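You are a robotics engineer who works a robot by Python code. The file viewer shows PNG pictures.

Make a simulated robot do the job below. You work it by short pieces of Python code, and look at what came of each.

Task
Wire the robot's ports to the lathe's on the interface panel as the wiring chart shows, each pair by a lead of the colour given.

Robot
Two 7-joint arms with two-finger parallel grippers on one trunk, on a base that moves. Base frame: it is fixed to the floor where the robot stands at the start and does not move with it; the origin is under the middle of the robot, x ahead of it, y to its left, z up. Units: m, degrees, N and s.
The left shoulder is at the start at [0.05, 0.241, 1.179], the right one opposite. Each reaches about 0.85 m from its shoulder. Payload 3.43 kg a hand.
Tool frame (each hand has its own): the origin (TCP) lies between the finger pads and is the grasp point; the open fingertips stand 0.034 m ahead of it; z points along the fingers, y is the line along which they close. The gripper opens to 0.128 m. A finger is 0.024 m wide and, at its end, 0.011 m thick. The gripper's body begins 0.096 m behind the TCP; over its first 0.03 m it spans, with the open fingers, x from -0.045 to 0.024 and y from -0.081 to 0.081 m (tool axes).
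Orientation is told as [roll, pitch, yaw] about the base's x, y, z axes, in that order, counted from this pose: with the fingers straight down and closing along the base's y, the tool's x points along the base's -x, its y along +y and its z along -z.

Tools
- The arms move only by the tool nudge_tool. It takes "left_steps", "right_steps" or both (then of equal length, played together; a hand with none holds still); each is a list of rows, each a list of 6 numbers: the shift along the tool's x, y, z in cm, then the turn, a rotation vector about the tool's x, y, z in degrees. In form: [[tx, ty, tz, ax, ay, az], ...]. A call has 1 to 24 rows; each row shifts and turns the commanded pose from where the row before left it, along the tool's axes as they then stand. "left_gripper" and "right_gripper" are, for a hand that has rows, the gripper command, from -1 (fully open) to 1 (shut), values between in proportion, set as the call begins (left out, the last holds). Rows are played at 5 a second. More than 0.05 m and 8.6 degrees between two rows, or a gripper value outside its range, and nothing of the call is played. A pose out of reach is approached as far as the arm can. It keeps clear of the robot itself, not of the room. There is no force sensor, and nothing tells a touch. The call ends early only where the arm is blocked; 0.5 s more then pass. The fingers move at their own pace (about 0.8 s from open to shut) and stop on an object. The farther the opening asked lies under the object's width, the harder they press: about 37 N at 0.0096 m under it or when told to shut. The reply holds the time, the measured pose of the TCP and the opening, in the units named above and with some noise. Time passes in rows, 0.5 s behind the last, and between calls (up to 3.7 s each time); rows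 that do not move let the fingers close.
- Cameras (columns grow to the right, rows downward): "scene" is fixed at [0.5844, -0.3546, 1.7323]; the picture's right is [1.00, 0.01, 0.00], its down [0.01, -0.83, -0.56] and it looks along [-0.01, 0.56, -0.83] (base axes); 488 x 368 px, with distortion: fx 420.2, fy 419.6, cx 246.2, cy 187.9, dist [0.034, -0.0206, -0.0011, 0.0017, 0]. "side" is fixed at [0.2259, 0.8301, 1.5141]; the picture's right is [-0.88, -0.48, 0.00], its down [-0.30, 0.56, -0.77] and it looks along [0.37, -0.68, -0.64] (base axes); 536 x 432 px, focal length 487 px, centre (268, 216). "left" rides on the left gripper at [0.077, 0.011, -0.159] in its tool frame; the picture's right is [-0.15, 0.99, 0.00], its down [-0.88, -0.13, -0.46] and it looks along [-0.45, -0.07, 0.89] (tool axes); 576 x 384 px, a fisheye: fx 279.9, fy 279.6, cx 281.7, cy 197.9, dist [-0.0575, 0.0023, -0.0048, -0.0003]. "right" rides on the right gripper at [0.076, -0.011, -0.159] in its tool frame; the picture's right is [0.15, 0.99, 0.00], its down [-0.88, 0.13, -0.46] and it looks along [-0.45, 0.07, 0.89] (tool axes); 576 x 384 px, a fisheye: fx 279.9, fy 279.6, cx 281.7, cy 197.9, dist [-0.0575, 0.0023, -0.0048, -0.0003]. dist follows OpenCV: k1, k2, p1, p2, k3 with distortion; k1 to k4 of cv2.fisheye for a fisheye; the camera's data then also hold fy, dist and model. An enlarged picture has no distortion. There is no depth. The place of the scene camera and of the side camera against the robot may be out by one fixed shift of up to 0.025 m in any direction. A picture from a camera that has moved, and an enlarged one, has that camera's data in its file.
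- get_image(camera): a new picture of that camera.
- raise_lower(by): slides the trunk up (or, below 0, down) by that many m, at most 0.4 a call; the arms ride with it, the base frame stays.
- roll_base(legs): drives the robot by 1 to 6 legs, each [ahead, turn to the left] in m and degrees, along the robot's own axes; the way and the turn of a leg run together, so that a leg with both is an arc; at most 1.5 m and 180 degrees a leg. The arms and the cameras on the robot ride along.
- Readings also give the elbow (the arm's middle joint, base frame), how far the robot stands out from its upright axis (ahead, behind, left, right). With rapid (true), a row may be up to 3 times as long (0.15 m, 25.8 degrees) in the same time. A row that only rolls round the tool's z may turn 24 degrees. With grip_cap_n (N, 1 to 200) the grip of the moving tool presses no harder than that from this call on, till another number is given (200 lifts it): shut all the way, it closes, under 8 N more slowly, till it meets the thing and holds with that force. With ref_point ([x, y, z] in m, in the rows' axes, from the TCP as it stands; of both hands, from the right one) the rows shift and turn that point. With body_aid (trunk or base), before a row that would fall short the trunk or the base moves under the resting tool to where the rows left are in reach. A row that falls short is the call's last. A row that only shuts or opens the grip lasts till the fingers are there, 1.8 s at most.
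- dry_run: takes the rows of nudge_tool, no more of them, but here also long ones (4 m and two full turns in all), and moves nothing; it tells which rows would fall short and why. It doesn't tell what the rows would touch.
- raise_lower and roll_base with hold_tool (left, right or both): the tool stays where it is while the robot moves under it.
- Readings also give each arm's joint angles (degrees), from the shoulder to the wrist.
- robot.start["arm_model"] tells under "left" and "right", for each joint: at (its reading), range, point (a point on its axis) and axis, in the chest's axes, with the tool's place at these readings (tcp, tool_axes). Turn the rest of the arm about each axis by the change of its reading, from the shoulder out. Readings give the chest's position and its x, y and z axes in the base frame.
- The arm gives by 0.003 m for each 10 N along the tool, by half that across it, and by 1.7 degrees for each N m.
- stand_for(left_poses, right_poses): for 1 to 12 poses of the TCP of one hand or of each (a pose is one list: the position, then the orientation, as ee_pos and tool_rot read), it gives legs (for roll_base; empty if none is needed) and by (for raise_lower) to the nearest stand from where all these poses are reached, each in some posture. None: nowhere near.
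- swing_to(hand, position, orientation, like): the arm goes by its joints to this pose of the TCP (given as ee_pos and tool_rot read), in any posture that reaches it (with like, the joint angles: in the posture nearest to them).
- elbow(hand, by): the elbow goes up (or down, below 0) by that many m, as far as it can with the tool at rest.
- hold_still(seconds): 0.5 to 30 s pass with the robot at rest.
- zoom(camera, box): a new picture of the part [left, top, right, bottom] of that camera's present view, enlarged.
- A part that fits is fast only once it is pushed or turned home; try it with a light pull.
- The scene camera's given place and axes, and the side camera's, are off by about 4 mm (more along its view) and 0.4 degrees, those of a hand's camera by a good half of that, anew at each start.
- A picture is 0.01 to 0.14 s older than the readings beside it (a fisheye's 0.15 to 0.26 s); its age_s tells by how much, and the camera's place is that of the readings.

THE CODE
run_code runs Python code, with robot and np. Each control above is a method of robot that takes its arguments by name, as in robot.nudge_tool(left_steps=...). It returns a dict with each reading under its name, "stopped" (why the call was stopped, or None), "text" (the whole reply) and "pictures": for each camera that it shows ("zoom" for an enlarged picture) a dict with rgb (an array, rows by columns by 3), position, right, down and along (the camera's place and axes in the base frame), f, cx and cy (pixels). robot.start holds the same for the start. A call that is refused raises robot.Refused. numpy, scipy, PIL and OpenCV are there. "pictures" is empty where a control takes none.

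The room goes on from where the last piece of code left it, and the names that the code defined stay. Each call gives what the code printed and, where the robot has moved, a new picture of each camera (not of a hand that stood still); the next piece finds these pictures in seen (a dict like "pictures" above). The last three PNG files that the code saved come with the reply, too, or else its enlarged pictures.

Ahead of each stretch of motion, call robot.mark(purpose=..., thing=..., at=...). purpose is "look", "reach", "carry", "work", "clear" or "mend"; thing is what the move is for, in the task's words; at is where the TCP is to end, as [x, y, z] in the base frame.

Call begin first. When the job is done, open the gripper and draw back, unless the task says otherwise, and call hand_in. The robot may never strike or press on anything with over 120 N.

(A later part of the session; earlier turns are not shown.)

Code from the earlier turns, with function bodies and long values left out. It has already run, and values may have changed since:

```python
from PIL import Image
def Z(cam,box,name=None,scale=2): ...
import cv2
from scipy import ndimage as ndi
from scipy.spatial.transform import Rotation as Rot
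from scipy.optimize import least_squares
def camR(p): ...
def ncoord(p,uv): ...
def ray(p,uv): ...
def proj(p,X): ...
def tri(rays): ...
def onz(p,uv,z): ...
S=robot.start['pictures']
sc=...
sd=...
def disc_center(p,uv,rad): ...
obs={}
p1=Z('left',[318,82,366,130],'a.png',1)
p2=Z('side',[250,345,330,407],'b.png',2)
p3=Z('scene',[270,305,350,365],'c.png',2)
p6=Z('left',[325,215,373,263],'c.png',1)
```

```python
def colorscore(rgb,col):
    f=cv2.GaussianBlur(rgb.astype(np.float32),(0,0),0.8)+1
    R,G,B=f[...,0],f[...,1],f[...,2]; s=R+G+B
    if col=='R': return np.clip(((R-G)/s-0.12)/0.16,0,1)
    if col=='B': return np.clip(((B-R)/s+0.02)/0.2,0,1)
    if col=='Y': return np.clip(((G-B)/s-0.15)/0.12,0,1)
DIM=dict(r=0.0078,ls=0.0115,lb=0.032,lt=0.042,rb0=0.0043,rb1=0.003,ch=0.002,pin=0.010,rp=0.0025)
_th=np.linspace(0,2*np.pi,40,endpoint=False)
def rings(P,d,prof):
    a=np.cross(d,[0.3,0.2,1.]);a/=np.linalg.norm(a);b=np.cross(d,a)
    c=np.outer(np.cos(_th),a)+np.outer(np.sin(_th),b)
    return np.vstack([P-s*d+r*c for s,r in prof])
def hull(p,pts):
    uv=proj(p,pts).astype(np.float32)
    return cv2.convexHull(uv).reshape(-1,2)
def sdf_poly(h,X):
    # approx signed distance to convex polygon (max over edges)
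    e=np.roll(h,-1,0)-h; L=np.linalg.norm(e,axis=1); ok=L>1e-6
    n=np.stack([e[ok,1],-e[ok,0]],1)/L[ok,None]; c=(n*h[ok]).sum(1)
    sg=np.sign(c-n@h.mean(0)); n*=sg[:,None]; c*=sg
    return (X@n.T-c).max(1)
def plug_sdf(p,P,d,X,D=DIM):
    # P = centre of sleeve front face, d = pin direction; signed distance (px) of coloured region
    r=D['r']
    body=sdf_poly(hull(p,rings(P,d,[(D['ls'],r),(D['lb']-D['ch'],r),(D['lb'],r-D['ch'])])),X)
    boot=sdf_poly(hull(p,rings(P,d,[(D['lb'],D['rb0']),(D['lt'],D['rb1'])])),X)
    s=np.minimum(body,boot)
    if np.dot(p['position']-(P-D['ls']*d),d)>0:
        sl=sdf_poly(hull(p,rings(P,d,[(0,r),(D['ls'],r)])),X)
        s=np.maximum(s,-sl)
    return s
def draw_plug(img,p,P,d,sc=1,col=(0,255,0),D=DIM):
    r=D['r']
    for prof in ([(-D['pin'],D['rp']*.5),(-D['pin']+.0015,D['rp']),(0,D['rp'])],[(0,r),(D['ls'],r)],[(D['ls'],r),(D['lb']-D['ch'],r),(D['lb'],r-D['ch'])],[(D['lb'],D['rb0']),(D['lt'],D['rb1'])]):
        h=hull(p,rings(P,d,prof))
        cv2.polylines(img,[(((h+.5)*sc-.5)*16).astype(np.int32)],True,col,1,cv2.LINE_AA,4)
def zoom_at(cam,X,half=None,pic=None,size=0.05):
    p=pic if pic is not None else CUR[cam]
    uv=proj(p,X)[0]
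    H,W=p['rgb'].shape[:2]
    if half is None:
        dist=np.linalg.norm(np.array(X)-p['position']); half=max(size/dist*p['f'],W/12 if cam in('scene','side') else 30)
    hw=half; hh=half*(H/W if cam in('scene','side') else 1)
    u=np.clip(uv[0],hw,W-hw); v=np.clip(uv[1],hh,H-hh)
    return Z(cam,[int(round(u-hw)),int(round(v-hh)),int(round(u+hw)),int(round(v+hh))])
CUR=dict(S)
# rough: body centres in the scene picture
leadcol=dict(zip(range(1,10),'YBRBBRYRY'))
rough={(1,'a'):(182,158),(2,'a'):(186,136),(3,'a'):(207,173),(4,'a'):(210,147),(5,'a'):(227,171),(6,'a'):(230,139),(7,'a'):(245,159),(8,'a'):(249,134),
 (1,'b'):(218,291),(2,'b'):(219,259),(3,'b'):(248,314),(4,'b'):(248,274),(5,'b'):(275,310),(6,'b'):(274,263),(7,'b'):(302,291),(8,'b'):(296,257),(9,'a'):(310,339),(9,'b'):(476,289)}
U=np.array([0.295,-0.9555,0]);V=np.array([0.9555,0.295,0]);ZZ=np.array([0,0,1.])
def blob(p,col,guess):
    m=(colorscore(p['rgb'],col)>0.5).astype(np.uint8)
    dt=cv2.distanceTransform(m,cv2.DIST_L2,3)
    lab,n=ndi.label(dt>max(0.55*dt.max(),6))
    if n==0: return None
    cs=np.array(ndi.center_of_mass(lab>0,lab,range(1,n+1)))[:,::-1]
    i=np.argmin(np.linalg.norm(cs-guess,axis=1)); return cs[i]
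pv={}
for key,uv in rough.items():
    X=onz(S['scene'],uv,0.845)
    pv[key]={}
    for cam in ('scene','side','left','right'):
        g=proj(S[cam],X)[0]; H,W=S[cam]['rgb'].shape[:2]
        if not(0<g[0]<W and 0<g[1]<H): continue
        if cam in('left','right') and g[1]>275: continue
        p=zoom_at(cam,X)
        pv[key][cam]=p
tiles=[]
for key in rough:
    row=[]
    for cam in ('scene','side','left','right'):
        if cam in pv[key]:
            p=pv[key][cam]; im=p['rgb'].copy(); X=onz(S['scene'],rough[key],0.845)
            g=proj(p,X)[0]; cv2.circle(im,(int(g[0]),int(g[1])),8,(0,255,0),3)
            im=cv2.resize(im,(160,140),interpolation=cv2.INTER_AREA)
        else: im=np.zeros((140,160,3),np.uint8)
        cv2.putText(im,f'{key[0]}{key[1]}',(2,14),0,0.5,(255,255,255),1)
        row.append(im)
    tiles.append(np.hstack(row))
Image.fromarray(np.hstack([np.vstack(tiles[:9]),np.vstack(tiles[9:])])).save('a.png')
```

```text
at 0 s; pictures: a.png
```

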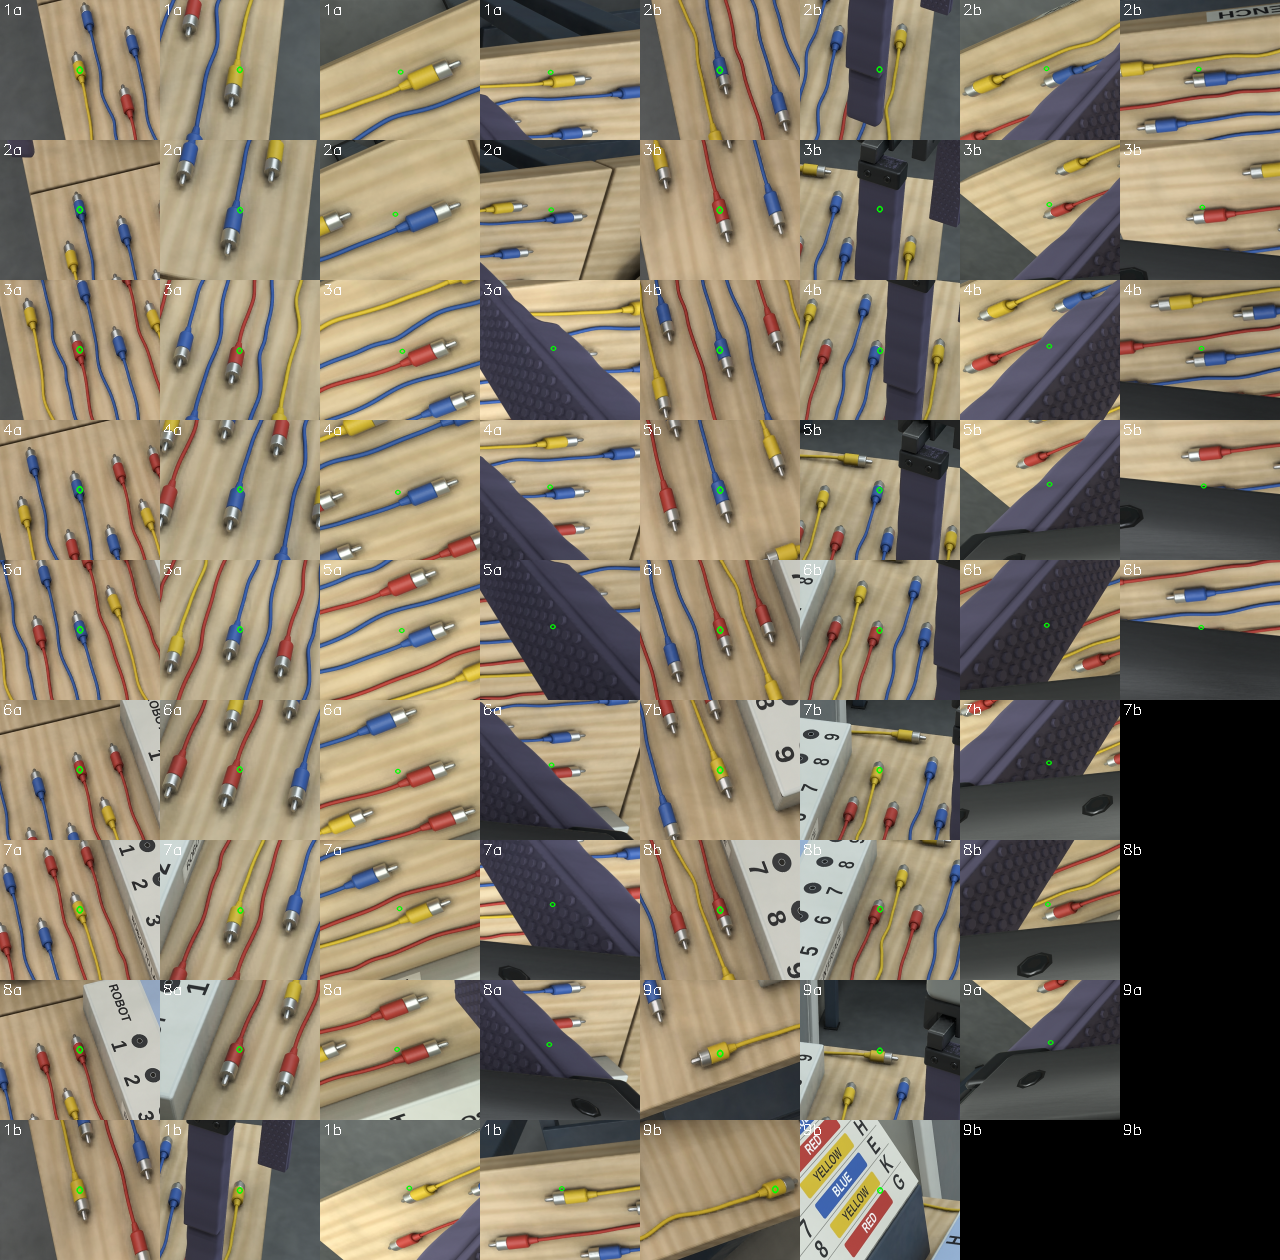

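```python
def yawd(y,pit=0): return np.array([np.cos(y)*np.cos(pit),np.sin(y)*np.cos(pit),np.sin(pit)])
SC=0.022  # reference point along plug (centre of body)
def plug_samples(p,P,d,band=7,step=1,D=DIM):
    h=proj(p,rings(P,d,[(0,D['r']),(D['lt'],D['r'])]))
    H,W=p['rgb'].shape[:2]
    x0,y0=np.maximum(h.min(0)-band-2,0).astype(int); x1,y1=np.minimum(h.max(0)+band+2,[W-1,H-1]).astype(int)
    X=np.stack(np.meshgrid(np.arange(x0,x1,step),np.arange(y0,y1,step)),-1).reshape(-1,2).astype(float)
    s=plug_sdf(p,P,d,X,D)
    return X[np.abs(s)<band]
def fit_lying(p,col,C0,yaw0,z,D=DIM,freez=False):
    cs=colorscore(p['rgb'],col)
    x=np.array([C0[0],C0[1],yaw0,z])
    for band,w,step in ((16,5,2),(6,1.5,1)):
        d=yawd(x[2]);P=np.array([x[0],x[1],x[3]])+SC*d
        X=plug_samples(p,P,d,band,step,D); val=cv2.GaussianBlur(cs,(0,0),w*0.8)[X[:,1].astype(int),X[:,0].astype(int)] if w>2 else cs[X[:,1].astype(int),X[:,0].astype(int)]
        def f(q):
            d=yawd(q[2]/30);P=np.array([q[0]/1000,q[1]/1000,x[3]])+SC*d
            s=plug_sdf(p,P,d,X,D); return 1/(1+np.exp(np.clip(s*2/w,-30,30)))-val
        q0=np.array([x[0]*1000,x[1]*1000,x[2]*30])
        g=lambda dq:f(q0+dq)
        def jac(dq):
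            f0=g(dq); return np.stack([(g(dq+0.05*e)-f0)/0.05 for e in np.eye(3)],1)
        r=least_squares(g,np.zeros(3),jac=jac,loss='soft_l1',f_scale=0.3,max_nfev=20)
        q=q0+r.x; x[:3]=q[0]/1000,q[1]/1000,q[2]/30
    return np.array([x[0],x[1],x[3]]),x[2],np.sqrt(np.mean(r.fun**2))
use={(1,'a'):'scene side left right',(2,'a'):'scene side left right',(3,'a'):'scene side left',(4,'a'):'scene side left right',(5,'a'):'scene side left',(6,'a'):'scene side left',(7,'a'):'scene side left',(8,'a'):'scene side left',
(1,'b'):'scene side left right',(2,'b'):'scene right',(3,'b'):'scene right left',(4,'b'):'scene side right',(5,'b'):'scene side',(6,'b'):'scene side',(7,'b'):'scene side',(8,'b'):'scene side left',(9,'a'):'scene side',(9,'b'):'scene'}
fits={};tiles=[]
for key in rough:
    d0={'a':-U,'b':U}[key[1]] if key[0]<9 else {'a':-V,'b':V}[key[1]]
    X=onz(S['scene'],rough[key],0.845)
    for cam in use[key].split():
        p=pv[key][cam]; col=leadcol[key[0]]
        Xg=X+(np.array([0.004,0.012,0]) if cam!='scene' else 0)
        b=blob(p,col,proj(p,Xg)[0])
        C,yw,e=fit_lying(p,col,onz(p,b,0.84),np.arctan2(d0[1],d0[0]),0.84)
        fits[key,cam]=(C,yw,e,proj(p,C)[0])
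        im=p['rgb'].copy(); draw_plug(im,p,C+SC*yawd(yw),yawd(yw))
        c=proj(p,C)[0].astype(int); im=np.pad(im,((150,150),(150,150),(0,0)))[c[1]+40:c[1]+260,c[0]+40:c[0]+260]
        tiles.append(cv2.resize(im,(180,180),interpolation=cv2.INTER_AREA))
        print(key,cam,C,round(np.degrees(yw),1),round(e,3))
while len(tiles)%7: tiles.append(tiles[0]*0)
Image.fromarray(np.vstack([np.hstack(tiles[i:i+7]) for i in range(0,len(tiles),7)])).save('a.png')
```

```text
(1, 'a') scene [0.4016 0.3425 0.84  ] 108.1 0.264
(1, 'a') side [0.4046 0.3485 0.84  ] 106.7 0.298
(1, 'a') left [0.4109 0.3571 0.84  ] 107.2 0.293
(1, 'a') right [0.4146 0.36   0.84  ] 106.9 0.286
(2, 'a') scene [0.4053 0.4232 0.84  ] 106.9 0.243
(2, 'a') side [0.4085 0.429  0.84  ] 106.5 0.281
(2, 'a') left [0.4146 0.4383 0.84  ] 106.5 0.285
(2, 'a') right [0.3294 0.3913 0.84  ] 121.6 0.452
(3, 'a') scene [0.471  0.2933 0.84  ] 107.3 0.234
(3, 'a') side [0.4738 0.299  0.84  ] 106.9 0.273
(3, 'a') left [0.4813 0.3073 0.84  ] 106.9 0.286
(4, 'a') scene [0.472  0.3848 0.84  ] 107.3 0.239
(4, 'a') side [0.475  0.3906 0.84  ] 106.8 0.272
(4, 'a') left [0.4821 0.3998 0.84  ] 107.0 0.28
(4, 'a') right [0.4858 0.4024 0.84  ] 106.4 0.254
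(5, 'a') scene [0.5258 0.3014 0.84  ] 107.7 0.24
(5, 'a') side [0.5286 0.3069 0.84  ] 107.0 0.259
(5, 'a') left [0.5368 0.3154 0.84  ] 107.2 0.287
(6, 'a') scene [0.5297 0.4126 0.84  ] 107.3 0.233
(6, 'a') side [0.5327 0.4185 0.84  ] 106.8 0.284
(6, 'a') left [0.5402 0.4285 0.84  ] 107.0 0.271
(7, 'a') scene [0.5714 0.3412 0.84  ] 109.8 0.253
(7, 'a') side [0.574  0.3471 0.84  ] 109.6 0.28
(7, 'a') left [0.5825 0.3566 0.84  ] 109.2 0.279
(8, 'a') scene [0.5814 0.4283 0.84  ] 107.3 0.244
(8, 'a') side [0.5845 0.4343 0.84  ] 106.3 0.299
(8, 'a') left [0.5923 0.4447 0.84  ] 107.0 0.275
(1, 'b') scene [ 0.5161 -0.0258  0.84  ] -72.5 0.254
(1, 'b') side [ 0.5178 -0.0195  0.84  ] -73.1 0.314
(1, 'b') left [ 0.5281 -0.0174  0.84  ] -72.6 0.259
(1, 'b') right [ 0.5285 -0.0119  0.84  ] -72.2 0.286
(2, 'b') scene [0.5168 0.0532 0.84  ] -73.2 0.248
(2, 'b') right [0.5299 0.0679 0.84  ] -71.7 0.286
(3, 'b') scene [ 0.5848 -0.0757  0.84  ] -72.9 0.239
(3, 'b') right [ 0.5973 -0.0622  0.84  ] -72.6 0.268
(3, 'b') left [ 0.598 -0.068  0.84 ] -72.7 0.242
(4, 'b') scene [0.5861 0.0156 0.84  ] -72.7 0.24
(4, 'b') side [0.588  0.0208 0.84  ] -72.8 0.262
(4, 'b') right [0.5992 0.0297 0.84  ] -71.9 0.256
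(5, 'b') scene [ 0.6417 -0.0675  0.84  ] -72.4 0.241
(5, 'b') side [ 0.6434 -0.0623  0.84  ] -72.8 0.255
(6, 'b') scene [0.6434 0.044  0.84  ] -72.8 0.236
(6, 'b') side [0.6452 0.0497 0.84  ] -72.5 0.295
(7, 'b') scene [ 0.7011 -0.0217  0.84  ] -70.3 0.252
(7, 'b') side [ 0.7026 -0.0158  0.84  ] -70.0 0.306
(8, 'b') scene [0.6939 0.0595 0.84  ] -72.7 0.243
(8, 'b') side [0.6957 0.0652 0.84  ] -73.0 0.311
(8, 'b') left [0.708  0.0702 0.84  ] -72.5 0.27
(9, 'a') scene [ 0.7105 -0.1229  0.84  ] -163.3 0.243
(9, 'a') side [ 0.7121 -0.1184  0.84  ] -163.7 0.239
(9, 'b') scene [ 1.0787 -0.01    0.84  ] 17.5 0.252
at 0 s; pictures: a.png
```

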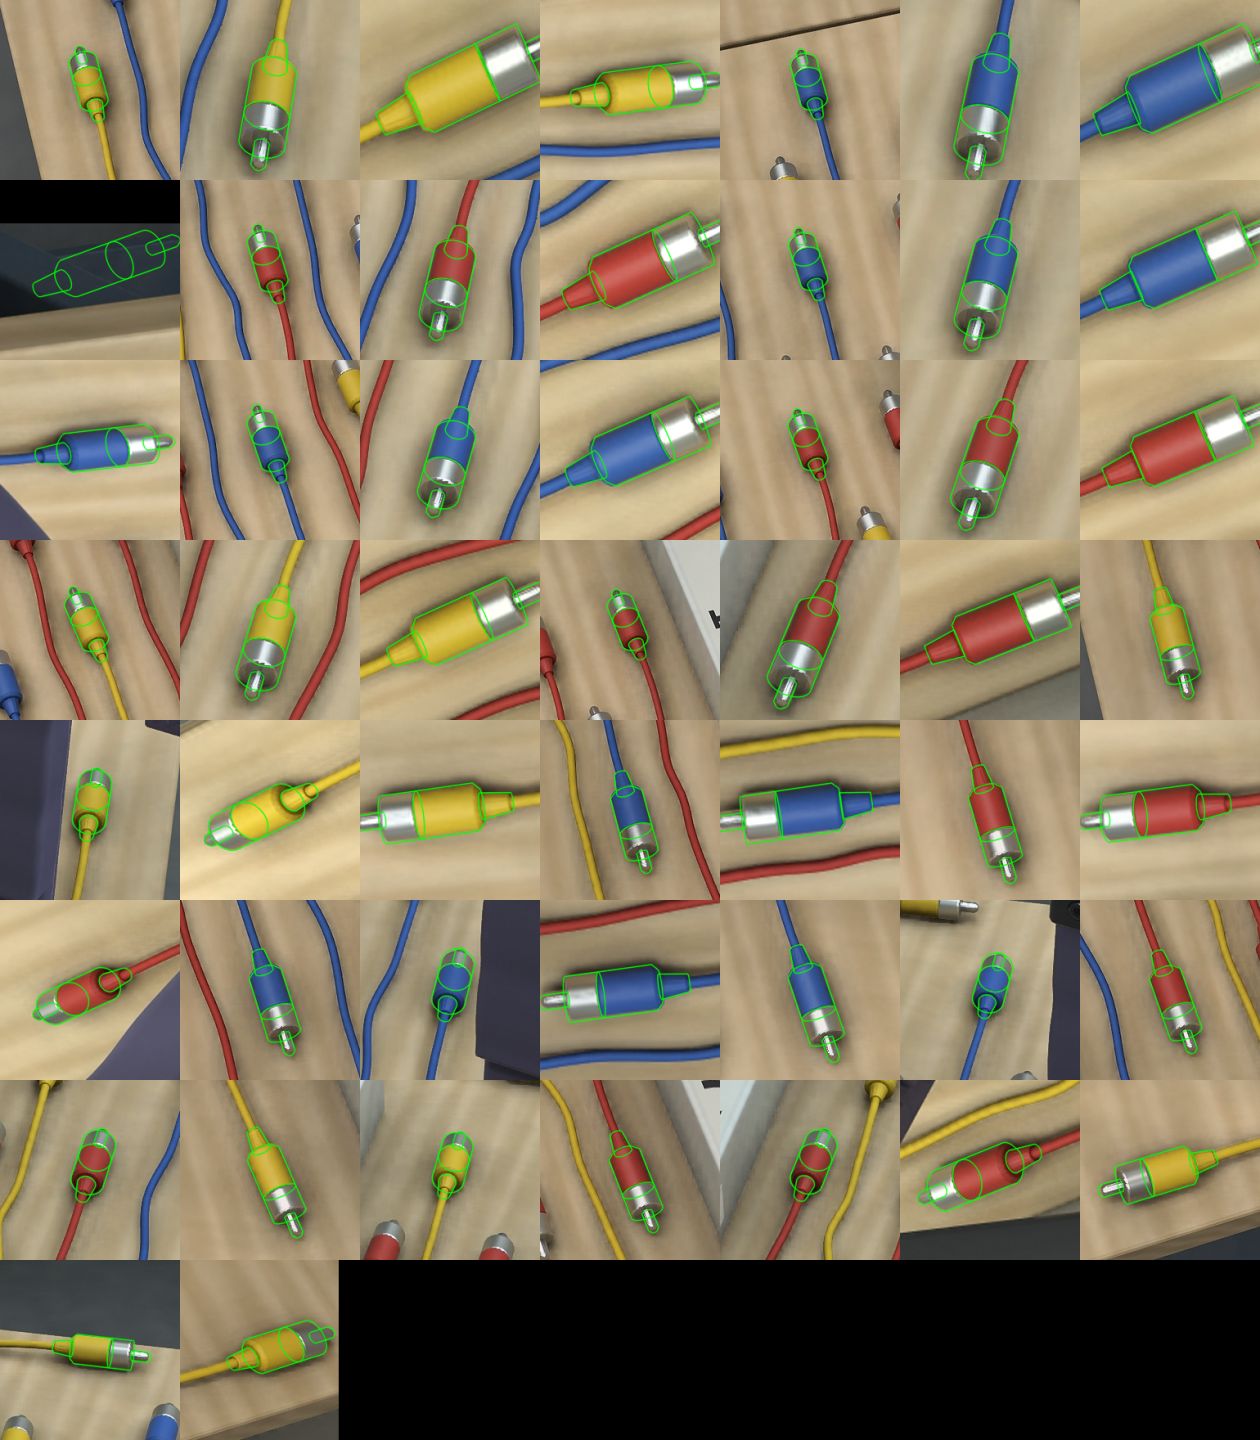

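```python
fits.pop(((2,'a'),'right'))
R0=np.diag([-1.,1,-1])
def toolR(rpy): return Rot.from_euler('xyz',rpy,degrees=True).as_matrix()@R0
def rpyof(R): return Rot.from_matrix(R@R0).as_euler('xyz',degrees=True)
CAMT={'left':np.array([0.077,0.011,-0.159]),'right':np.array([0.076,-0.011,-0.159])}
for h in('left','right'):
    R=toolR(robot.start[h+'_tool_rot']); print(R.T@(S[h]['position']-np.array(robot.start[h+'_ee_pos']))); print(R.T@camR(S[h]))
# observations as (cam, camera pose given, normalised coords, point id)
OBS=[]
def addobs(cam,p,uv,pid,sig=None,grp=0):
    n=ncoord(p,uv)[0]; OBS.append(dict(cam=cam,pos=np.array(p['position']),R=camR(p),n=n,pid=pid,sig=sig or 0.7/p['f'],grp=grp))
for (cam,k),(p,b) in obs.items(): addobs(cam,p,b[1:3],k,sig=0.4/p['f'])
for (key,cam),(C,yw,e,uv) in fits.items(): addobs(cam,pv[key][cam],uv,key,sig=(0.0005/np.linalg.norm(C-pv[key][cam]['position'])))
b=disc_center(p6,(255,393),60); print(b); addobs('left',p6,b[1:3],'1'); addobs('left',p6,(44,471),'2',sig=1/p6['f'])
names='123456789';letters='ABCDEFGHK'
def portxyz(g,k):
    u=np.array([np.cos(g[3]),np.sin(g[3]),0]);v=np.array([-u[1],u[0],0])
    i,j=(names.index(k),0) if k in names else (letters.index(k),1)
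    return g[:3]+u*i*g[4]+v*j*g[5]
cams=['scene','side','left','right']
def corr(pos,R,c):  # c: 6-vector in the camera's own axes
    return pos+R@c[:3], R@Rot.from_rotvec(c[3:]).as_matrix()
def BA(verbose=True):
    keys=sorted({o['pid'] for o in OBS if isinstance(o['pid'],tuple)},key=str)
    grps=sorted({(o['cam'],o['grp']) for o in OBS if o['cam'] in('left','right')})
    def unpack(x):
        C={c:x[6*i:6*i+6] for i,c in enumerate(cams)}; sh=x[24:27]; g=x[27:33]; zp=x[33]
        P={k:np.array([x[34+2*i],x[35+2*i],zp]) for i,k in enumerate(keys)}
        n0=34+2*len(keys); G={k:x[n0+6*i:n0+6*i+6] for i,k in enumerate(grps)}
        return C,sh,g,zp,P,G
    def f(x,det=False):
        C,sh,g,zp,P,G=unpack(x); r=[]
        for o in OBS:
            c=C[o['cam']]+(G[o['cam'],o['grp']] if o['cam'] in('left','right') else 0)
            pos,R=corr(o['pos'],o['R'],c)
            if o['cam'] in('scene','side'): pos=pos+sh
            X=o['X'] if 'X' in o else P[o['pid']] if isinstance(o['pid'],tuple) else portxyz(g,o['pid'])
            q=R.T@(X-pos); r+=list((q[:2]/q[2]-o['n'])/o['sig'])
        if det: return np.array(r).reshape(-1,2)
        for c in cams:
            s=1 if c in('scene','side') else 0.55
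            r+=list(C[c][:3]/(np.array([.003,.003,.005])*s))+list(C[c][3:]/(np.radians(0.3)*s))
        for k in grps: r+=list(G[k][:3]/0.0004)+list(G[k][3:]/np.radians(0.06))
        r+=list(sh/0.015)
        return np.array(r)
    x0=np.r_[np.zeros(27),0.676,0.43,0.875,np.radians(-72.8),0.056,0.064,0.84,np.concatenate([P0[k][:2] for k in keys]),np.zeros(6*len(grps))]
    r=least_squares(f,x0,x_scale=0.001,loss='soft_l1',f_scale=2)
    C,sh,g,zp,P,G=unpack(r.x)
    cov=np.linalg.inv(r.jac.T@r.jac); sdv=np.sqrt(np.diag(cov))
    if verbose:
        print('rms',np.sqrt(np.mean(f(r.x,True)**2)))
        for c in cams: print(c,C[c][:3]*1000,np.degrees(C[c][3:]))
        print('shift',sh,'grid',g,np.degrees(g[3]),'sd',sdv[27:34],'zplug',zp)
    return dict(C=C,sh=sh,g=g,zp=zp,P=P,G=G,res=f(r.x,True))
P0={k:fits[k,'scene'][0]+[0.011,0.014,0] for k in rough}
B=BA()
for k,v in B['P'].items(): print(k,v)
```

```text
[ 0.0791  0.0134 -0.1585]
[[-0.1467 -0.8798 -0.4521]
 [ 0.9892 -0.1305 -0.0669]
 [-0.0002 -0.4571  0.8894]]
[ 0.0782 -0.0123 -0.1596]
[[ 0.1461 -0.8809 -0.4501]
 [ 0.9893  0.1298  0.0672]
 [-0.0007 -0.4551  0.8904]]
(np.float64(0.5391569064256726), np.float64(254.55344928669143), np.float64(392.6978698456127), 5117, array([35.4827, 45.9227]))
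rms 0.2535848537125725
scene [0.2953 0.0317 0.8859] [ 0.17    0.1747 -0.0531]
side [-0.0959 -0.2018 -1.3334] [-0.0034 -0.0325 -0.1153]
left [-0.2791  0.3397  1.5092] [-0.0219  0.176   0.2387]
right [ 0.3116 -0.3593 -1.3531] [ 0.0232  0.038  -0.116 ]
shift [0.0067 0.011  0.0045] grid [ 0.6745  0.4317  0.8812 -1.2711  0.0561  0.0642] -72.82853922931777 sd [0.0024 0.0019 0.0027 0.0019 0.0002 0.0003 0.0028] zplug 0.8432026653334236
(1, 'a') [0.4116 0.3586 0.8432]
(1, 'b') [ 0.526  -0.0111  0.8432]
(2, 'a') [0.4154 0.4394 0.8432]
(2, 'b') [0.5269 0.0682 0.8432]
(3, 'a') [0.4811 0.3091 0.8432]
(3, 'b') [ 0.5947 -0.0611  0.8432]
(4, 'a') [0.4822 0.4009 0.8432]
(4, 'b') [0.5962 0.0304 0.8432]
(5, 'a') [0.5361 0.3172 0.8432]
(5, 'b') [ 0.6519 -0.053   0.8432]
(6, 'a') [0.54   0.4292 0.8432]
(6, 'b') [0.6536 0.0591 0.8432]
(7, 'a') [0.5817 0.3576 0.8432]
(7, 'b') [ 0.7114 -0.0068  0.8432]
(8, 'a') [0.5919 0.4451 0.8432]
(8, 'b') [0.7043 0.0746 0.8432]
(9, 'a') [ 0.7207 -0.1086  0.8432]
(9, 'b') [1.0904 0.0048 0.8432]
at 0 s; pictures: none, as the robot has not moved
```

```python
for i in range(4):
    r=robot.get_image(camera='left')
    p=r['pictures']['left']
    print(r['text'][:600]); print(r.keys()); print(p['position'],p['right'],p['down'],p['along'])
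r=robot.dry_run(left_steps=[[0,0,1,0,0,0]]);print(r)
```

```text
taken
dict_keys(['stopped', 'text', 'taken', 'pictures'])
[0.3203 0.3556 1.3043] [ 0.1449  0.9894 -0.0001] [ 0.8808 -0.129   0.4555] [ 0.4507 -0.0661 -0.8902]
taken
dict_keys(['stopped', 'text', 'taken', 'pictures'])
[0.3203 0.3556 1.3043] [ 0.1449  0.9894 -0.0001] [ 0.8808 -0.129   0.4555] [ 0.4507 -0.0661 -0.8902]
taken
dict_keys(['stopped', 'text', 'taken', 'pictures'])
[0.3203 0.3556 1.3043] [ 0.1449  0.9894 -0.0001] [ 0.8808 -0.129   0.4555] [ 0.4507 -0.0661 -0.8902]
taken
dict_keys(['stopped', 'text', 'taken', 'pictures'])
[0.3203 0.3556 1.3043] [ 0.1449  0.9894 -0.0001] [ 0.8808 -0.129   0.4555] [ 0.4507 -0.0661 -0.8902]
{'stopped': None, 'text': 'every row is in reach', 'every row is in reach': '', 'pictures': {}}
at 0 s; pictures: scene, side
```

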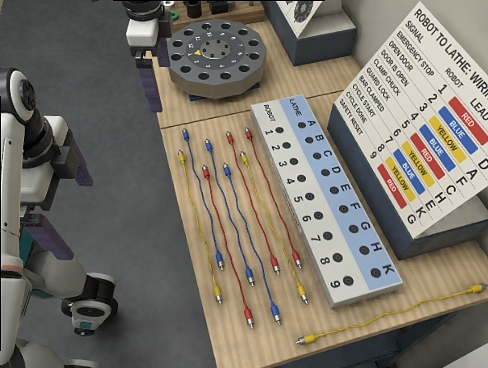

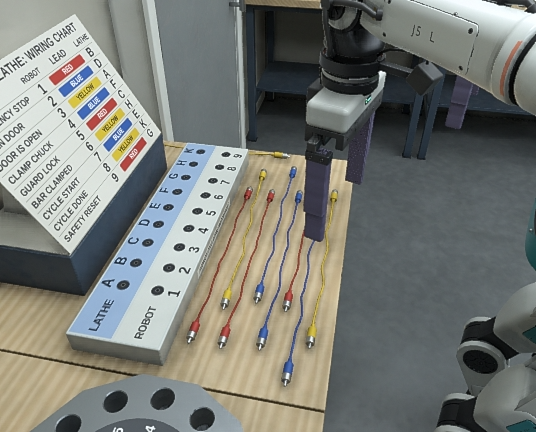

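```python
def fixcam(p,cam):
    q=dict(p); pos,R=corr(np.array(p['position']),camR(p),B['C'][cam])
    if cam in('scene','side'): pos=pos+B['sh']
    q['position']=pos; q['right'],q['down'],q['along']=R.T; return q
g=B['g']; U=np.array([np.cos(g[3]),np.sin(g[3]),0]);V=np.array([-U[1],U[0],0]); O1=np.array([g[0],g[1],0])
def uvz(X): X=np.array(X); return np.array([(X-O1)@U,(X-O1)@V,X[2]])
def xyz(u,v,z): return O1+u*U+v*V+z*ZZ
sS=fixcam(S['scene'],'scene'); sD=fixcam(S['side'],'side')
for n,uv in dict(p1=(250,105),p2=(304,94),p3=(403,281),p4=(335,304)).items(): print('panel',n,uvz(onz(sS,uv,0.881)))
for n,uv in dict(t1=(161,129),t2=(222,367),t3=(290,360),t4=(487,297),t5=(262,110)).items(): print('table',n,uvz(onz(sS,uv,0.835)))
print('chart bottom K end',uvz(tri([ray(sS,(414,238)),ray(sD,(162,134))])[0]),tri([ray(sS,(414,238)),ray(sD,(162,134))])[1])
print('chart bottom A end',uvz(tri([ray(sS,(333,104)),ray(sD,(62,262))])[0]),tri([ray(sS,(333,104)),ray(sD,(62,262))])[1])
print('chart top A end',uvz(onz(sS,(419,1),1.15)),uvz(onz(sS,(419,1),1.1)))
print('stand foot',uvz(onz(sS,(399,261),0.835)))
print('turret',uvz(tri([ray(sS,(217,52)),ray(fixcam(S['left'],'left'),(488,155))])[0]))
for k,v in B['P'].items(): print(k,uvz(v))
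print('robot',uvz([0,0,0]))
pr=fixcam(S['right'],'right')
for uv in [(248,42),(330,55),(245,180),(240,192),(390,170),(365,118),(248,133)]: print(uv,onz(pr,uv,0.03),uvz(onz(pr,uv,0.0)))
print(onz(sS,(92,300),0.05),onz(sS,(112,305),0.05))
p=Z('side',[380,200,536,432],'a.png',2); p=Z('right',[200,0,420,220],'b.png',2); p=Z('scene',[0,0,250,200],'c.png',2)
```

```text
panel p1 [-0.1135 -0.0495  0.881 ]
panel p2 [-0.1119  0.1133  0.881 ]
panel p3 [0.4818 0.1115 0.881 ]
panel p4 [ 0.4878 -0.047   0.881 ]
table t1 [-0.1373 -0.3079  0.835 ]
table t2 [ 0.5307 -0.3015  0.835 ]
table t3 [ 0.5565 -0.1663  0.835 ]
table t4 [0.5529 0.2912 0.835 ]
table t5 [-0.1282 -0.0074  0.835 ]
chart bottom K end [0.4191 0.1477 0.9396] [np.float64(0.003196136658125331), np.float64(0.003196136658125277)]
chart bottom A end [-0.0114  0.1566  0.9278] [np.float64(0.004728405246915911), np.float64(0.004728405246915992)]
chart top A end [-0.0696  0.3552  1.15  ] [-0.1367  0.4118  1.1   ]
stand foot [0.4229 0.149  0.835 ]
turret [-0.3407 -0.0868  0.9021]
(1, 'a') [-0.0078 -0.2728  0.8432]
(1, 'b') [ 0.3792 -0.2726  0.8432]
(2, 'a') [-0.0838 -0.2453  0.8432]
(2, 'b') [ 0.3037 -0.2483  0.8432]
(3, 'a') [ 0.06   -0.221   0.8432]
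(3, 'b') [ 0.4473 -0.2218  0.8432]
(4, 'a') [-0.0274 -0.1928  0.8432]
(4, 'b') [ 0.3603 -0.1934  0.8432]
(5, 'a') [ 0.0685 -0.1661  0.8432]
(5, 'b') [ 0.4563 -0.1647  0.8432]
(6, 'a') [-0.0373 -0.1292  0.8432]
(6, 'b') [ 0.3498 -0.13    0.8432]
(7, 'a') [ 0.0433 -0.1106  0.8432]
(7, 'b') [ 0.4298 -0.0942  0.8432]
(8, 'a') [-0.0372 -0.075   0.8432]
(8, 'b') [ 0.35   -0.077   0.8432]
(9, 'a') [ 0.5299 -0.1154  0.8432]
(9, 'b') [0.5306 0.2713 0.8432]
robot [ 0.2133 -0.7719  0.    ]
(248, 42) [ 0.1215 -0.1747  0.03  ] [ 0.4191 -0.7109  0.    ]
(330, 55) [0.1258 0.2014 0.03  ] [ 0.0527 -0.5931  0.    ]
(245, 180) [ 0.8066 -0.1065  0.03  ] [ 0.5594 -0.0205  0.    ]
(240, 192) [ 0.8779 -0.1263  0.03  ] [0.6003 0.0432 0.    ]
(390, 170) [0.6325 0.6315 0.03  ] [-0.2146  0.0322  0.    ]
(365, 118) [0.3927 0.4253 0.03  ] [-0.0855 -0.2645  0.    ]
(248, 133) [ 0.5605 -0.1174  0.03  ] [ 0.4957 -0.2644  0.    ]
[-0.0419  0.2414  0.05  ] [0.0436 0.2215 0.05  ]
at 0 s; pictures: a.png, b.png, c.png
```

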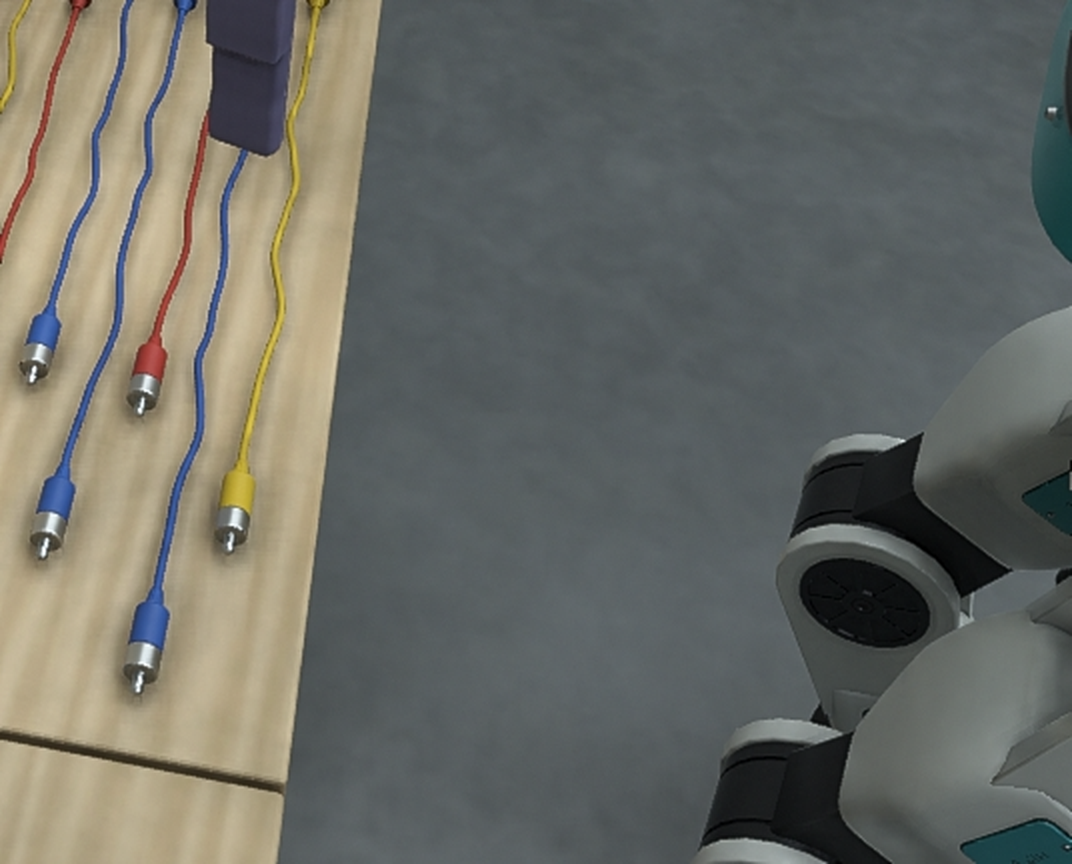

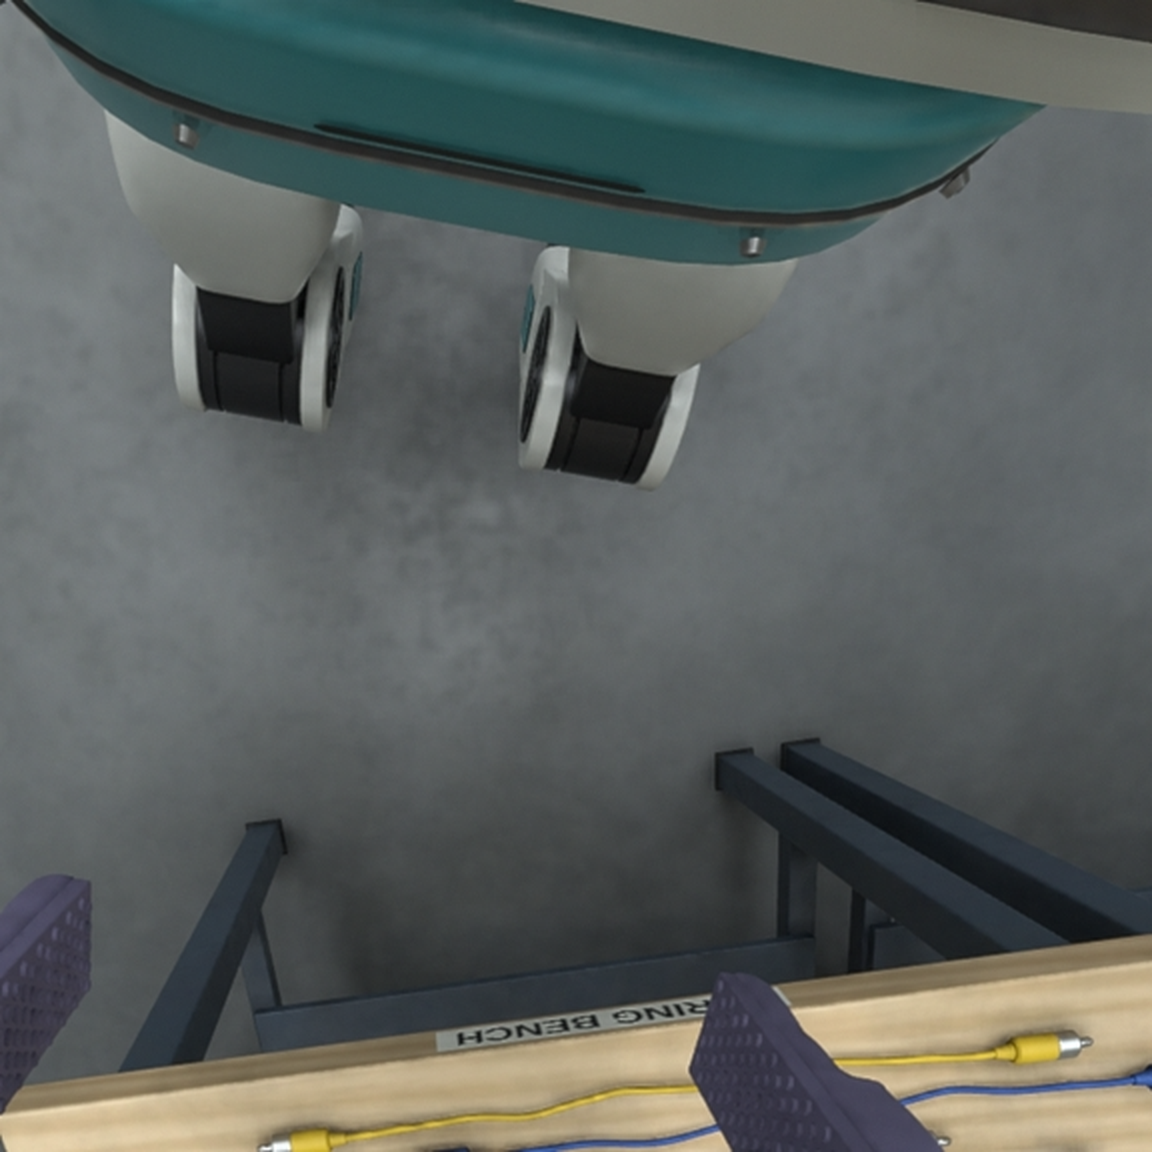

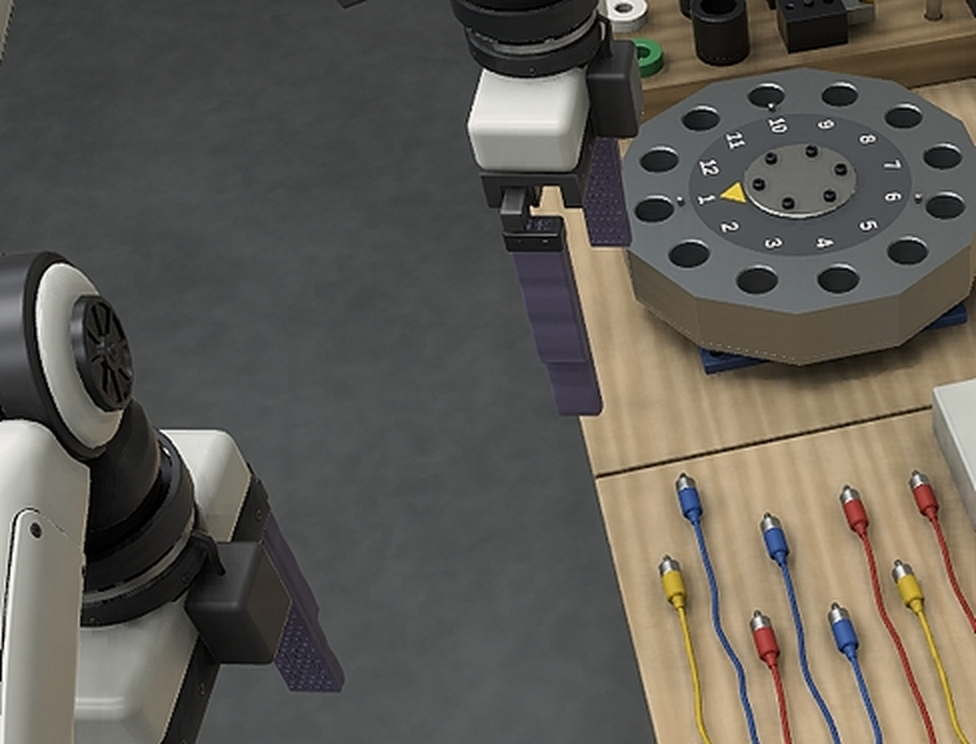

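```python
fa=Z('side',[270,140,360,250],None); fb=Z('scene',[115,40,195,120],None); fc=Z('left',[350,130,490,270],None)
def hand_from_cam(p,h):
    R=camR(p)@RTC[h].T; return np.array(p['position'])-R@CAMT[h],R
def nomRTC(sg):
    a=np.radians(8.5)*sg; t=np.radians(27.15)
    r=np.array([-np.sin(a),np.cos(a),0]); n=np.array([np.cos(a),np.sin(a),0])
    al=-np.sin(t)*n+np.cos(t)*ZZ; return np.array([r,np.cross(al,r),al]).T
RTC={'left':nomRTC(1),'right':nomRTC(-1)}
print(RTC['left'],RTC['right'])
CAMT={'left':np.array([0.0774,0.0114,-0.159]),'right':np.array([0.0764,-0.0114,-0.159])}
def draw_tool(img,p,T,R,op,sc=1,col=(0,255,0),prof=((0.034,0.011),(0.0,0.011),(0.0,0.02),(-0.07,0.02))):
    for sg in(-1,1):
        for x in(-0.012,0.012):
            pts=[(x,sg*op/2,prof[-1][0]),(x,sg*op/2,0.034)]+[(x,sg*(op/2+t),z) for z,t in prof]
            uv=proj(p,T+np.array(pts)@R.T); cv2.polylines(img,[(((uv+.5)*sc-.5)*16).astype(np.int32)],False,col,1,cv2.LINE_AA,4)
        for y in (op/2,op/2+0.011):
            uv=proj(p,T+np.array([(-.012,sg*y,.034),(.012,sg*y,.034)])@R.T); cv2.polylines(img,[(((uv+.5)*sc-.5)*16).astype(np.int32)],False,col,1,cv2.LINE_AA,4)
def up(p,sc=2): return np.array(Image.fromarray(p['rgb']).resize((p['rgb'].shape[1]*sc,p['rgb'].shape[0]*sc),Image.LANCZOS))
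T,R=hand_from_cam(S['left'],'left'); print(T,rpyof(R))
for p,cam,n in((fa,'side','a'),(fb,'scene','b'),(fc,'left','c')):
    im=up(p); im=np.clip(255*(im/255.)**0.7,0,255).astype(np.uint8); draw_tool(im,fixcam(p,cam),T,R,0.128,2); Image.fromarray(im).save(n+'.png')
```

```text
[[-0.1478 -0.88   -0.4513]
 [ 0.989  -0.1315 -0.0674]
 [ 0.     -0.4563  0.8898]] [[ 0.1478 -0.88   -0.4513]
 [ 0.989   0.1315  0.0674]
 [ 0.     -0.4563  0.8898]]
[0.3976 0.3444 1.1452] [0.0025 0.0516 0.1668]
at 0 s; pictures: a.png, b.png, c.png
```

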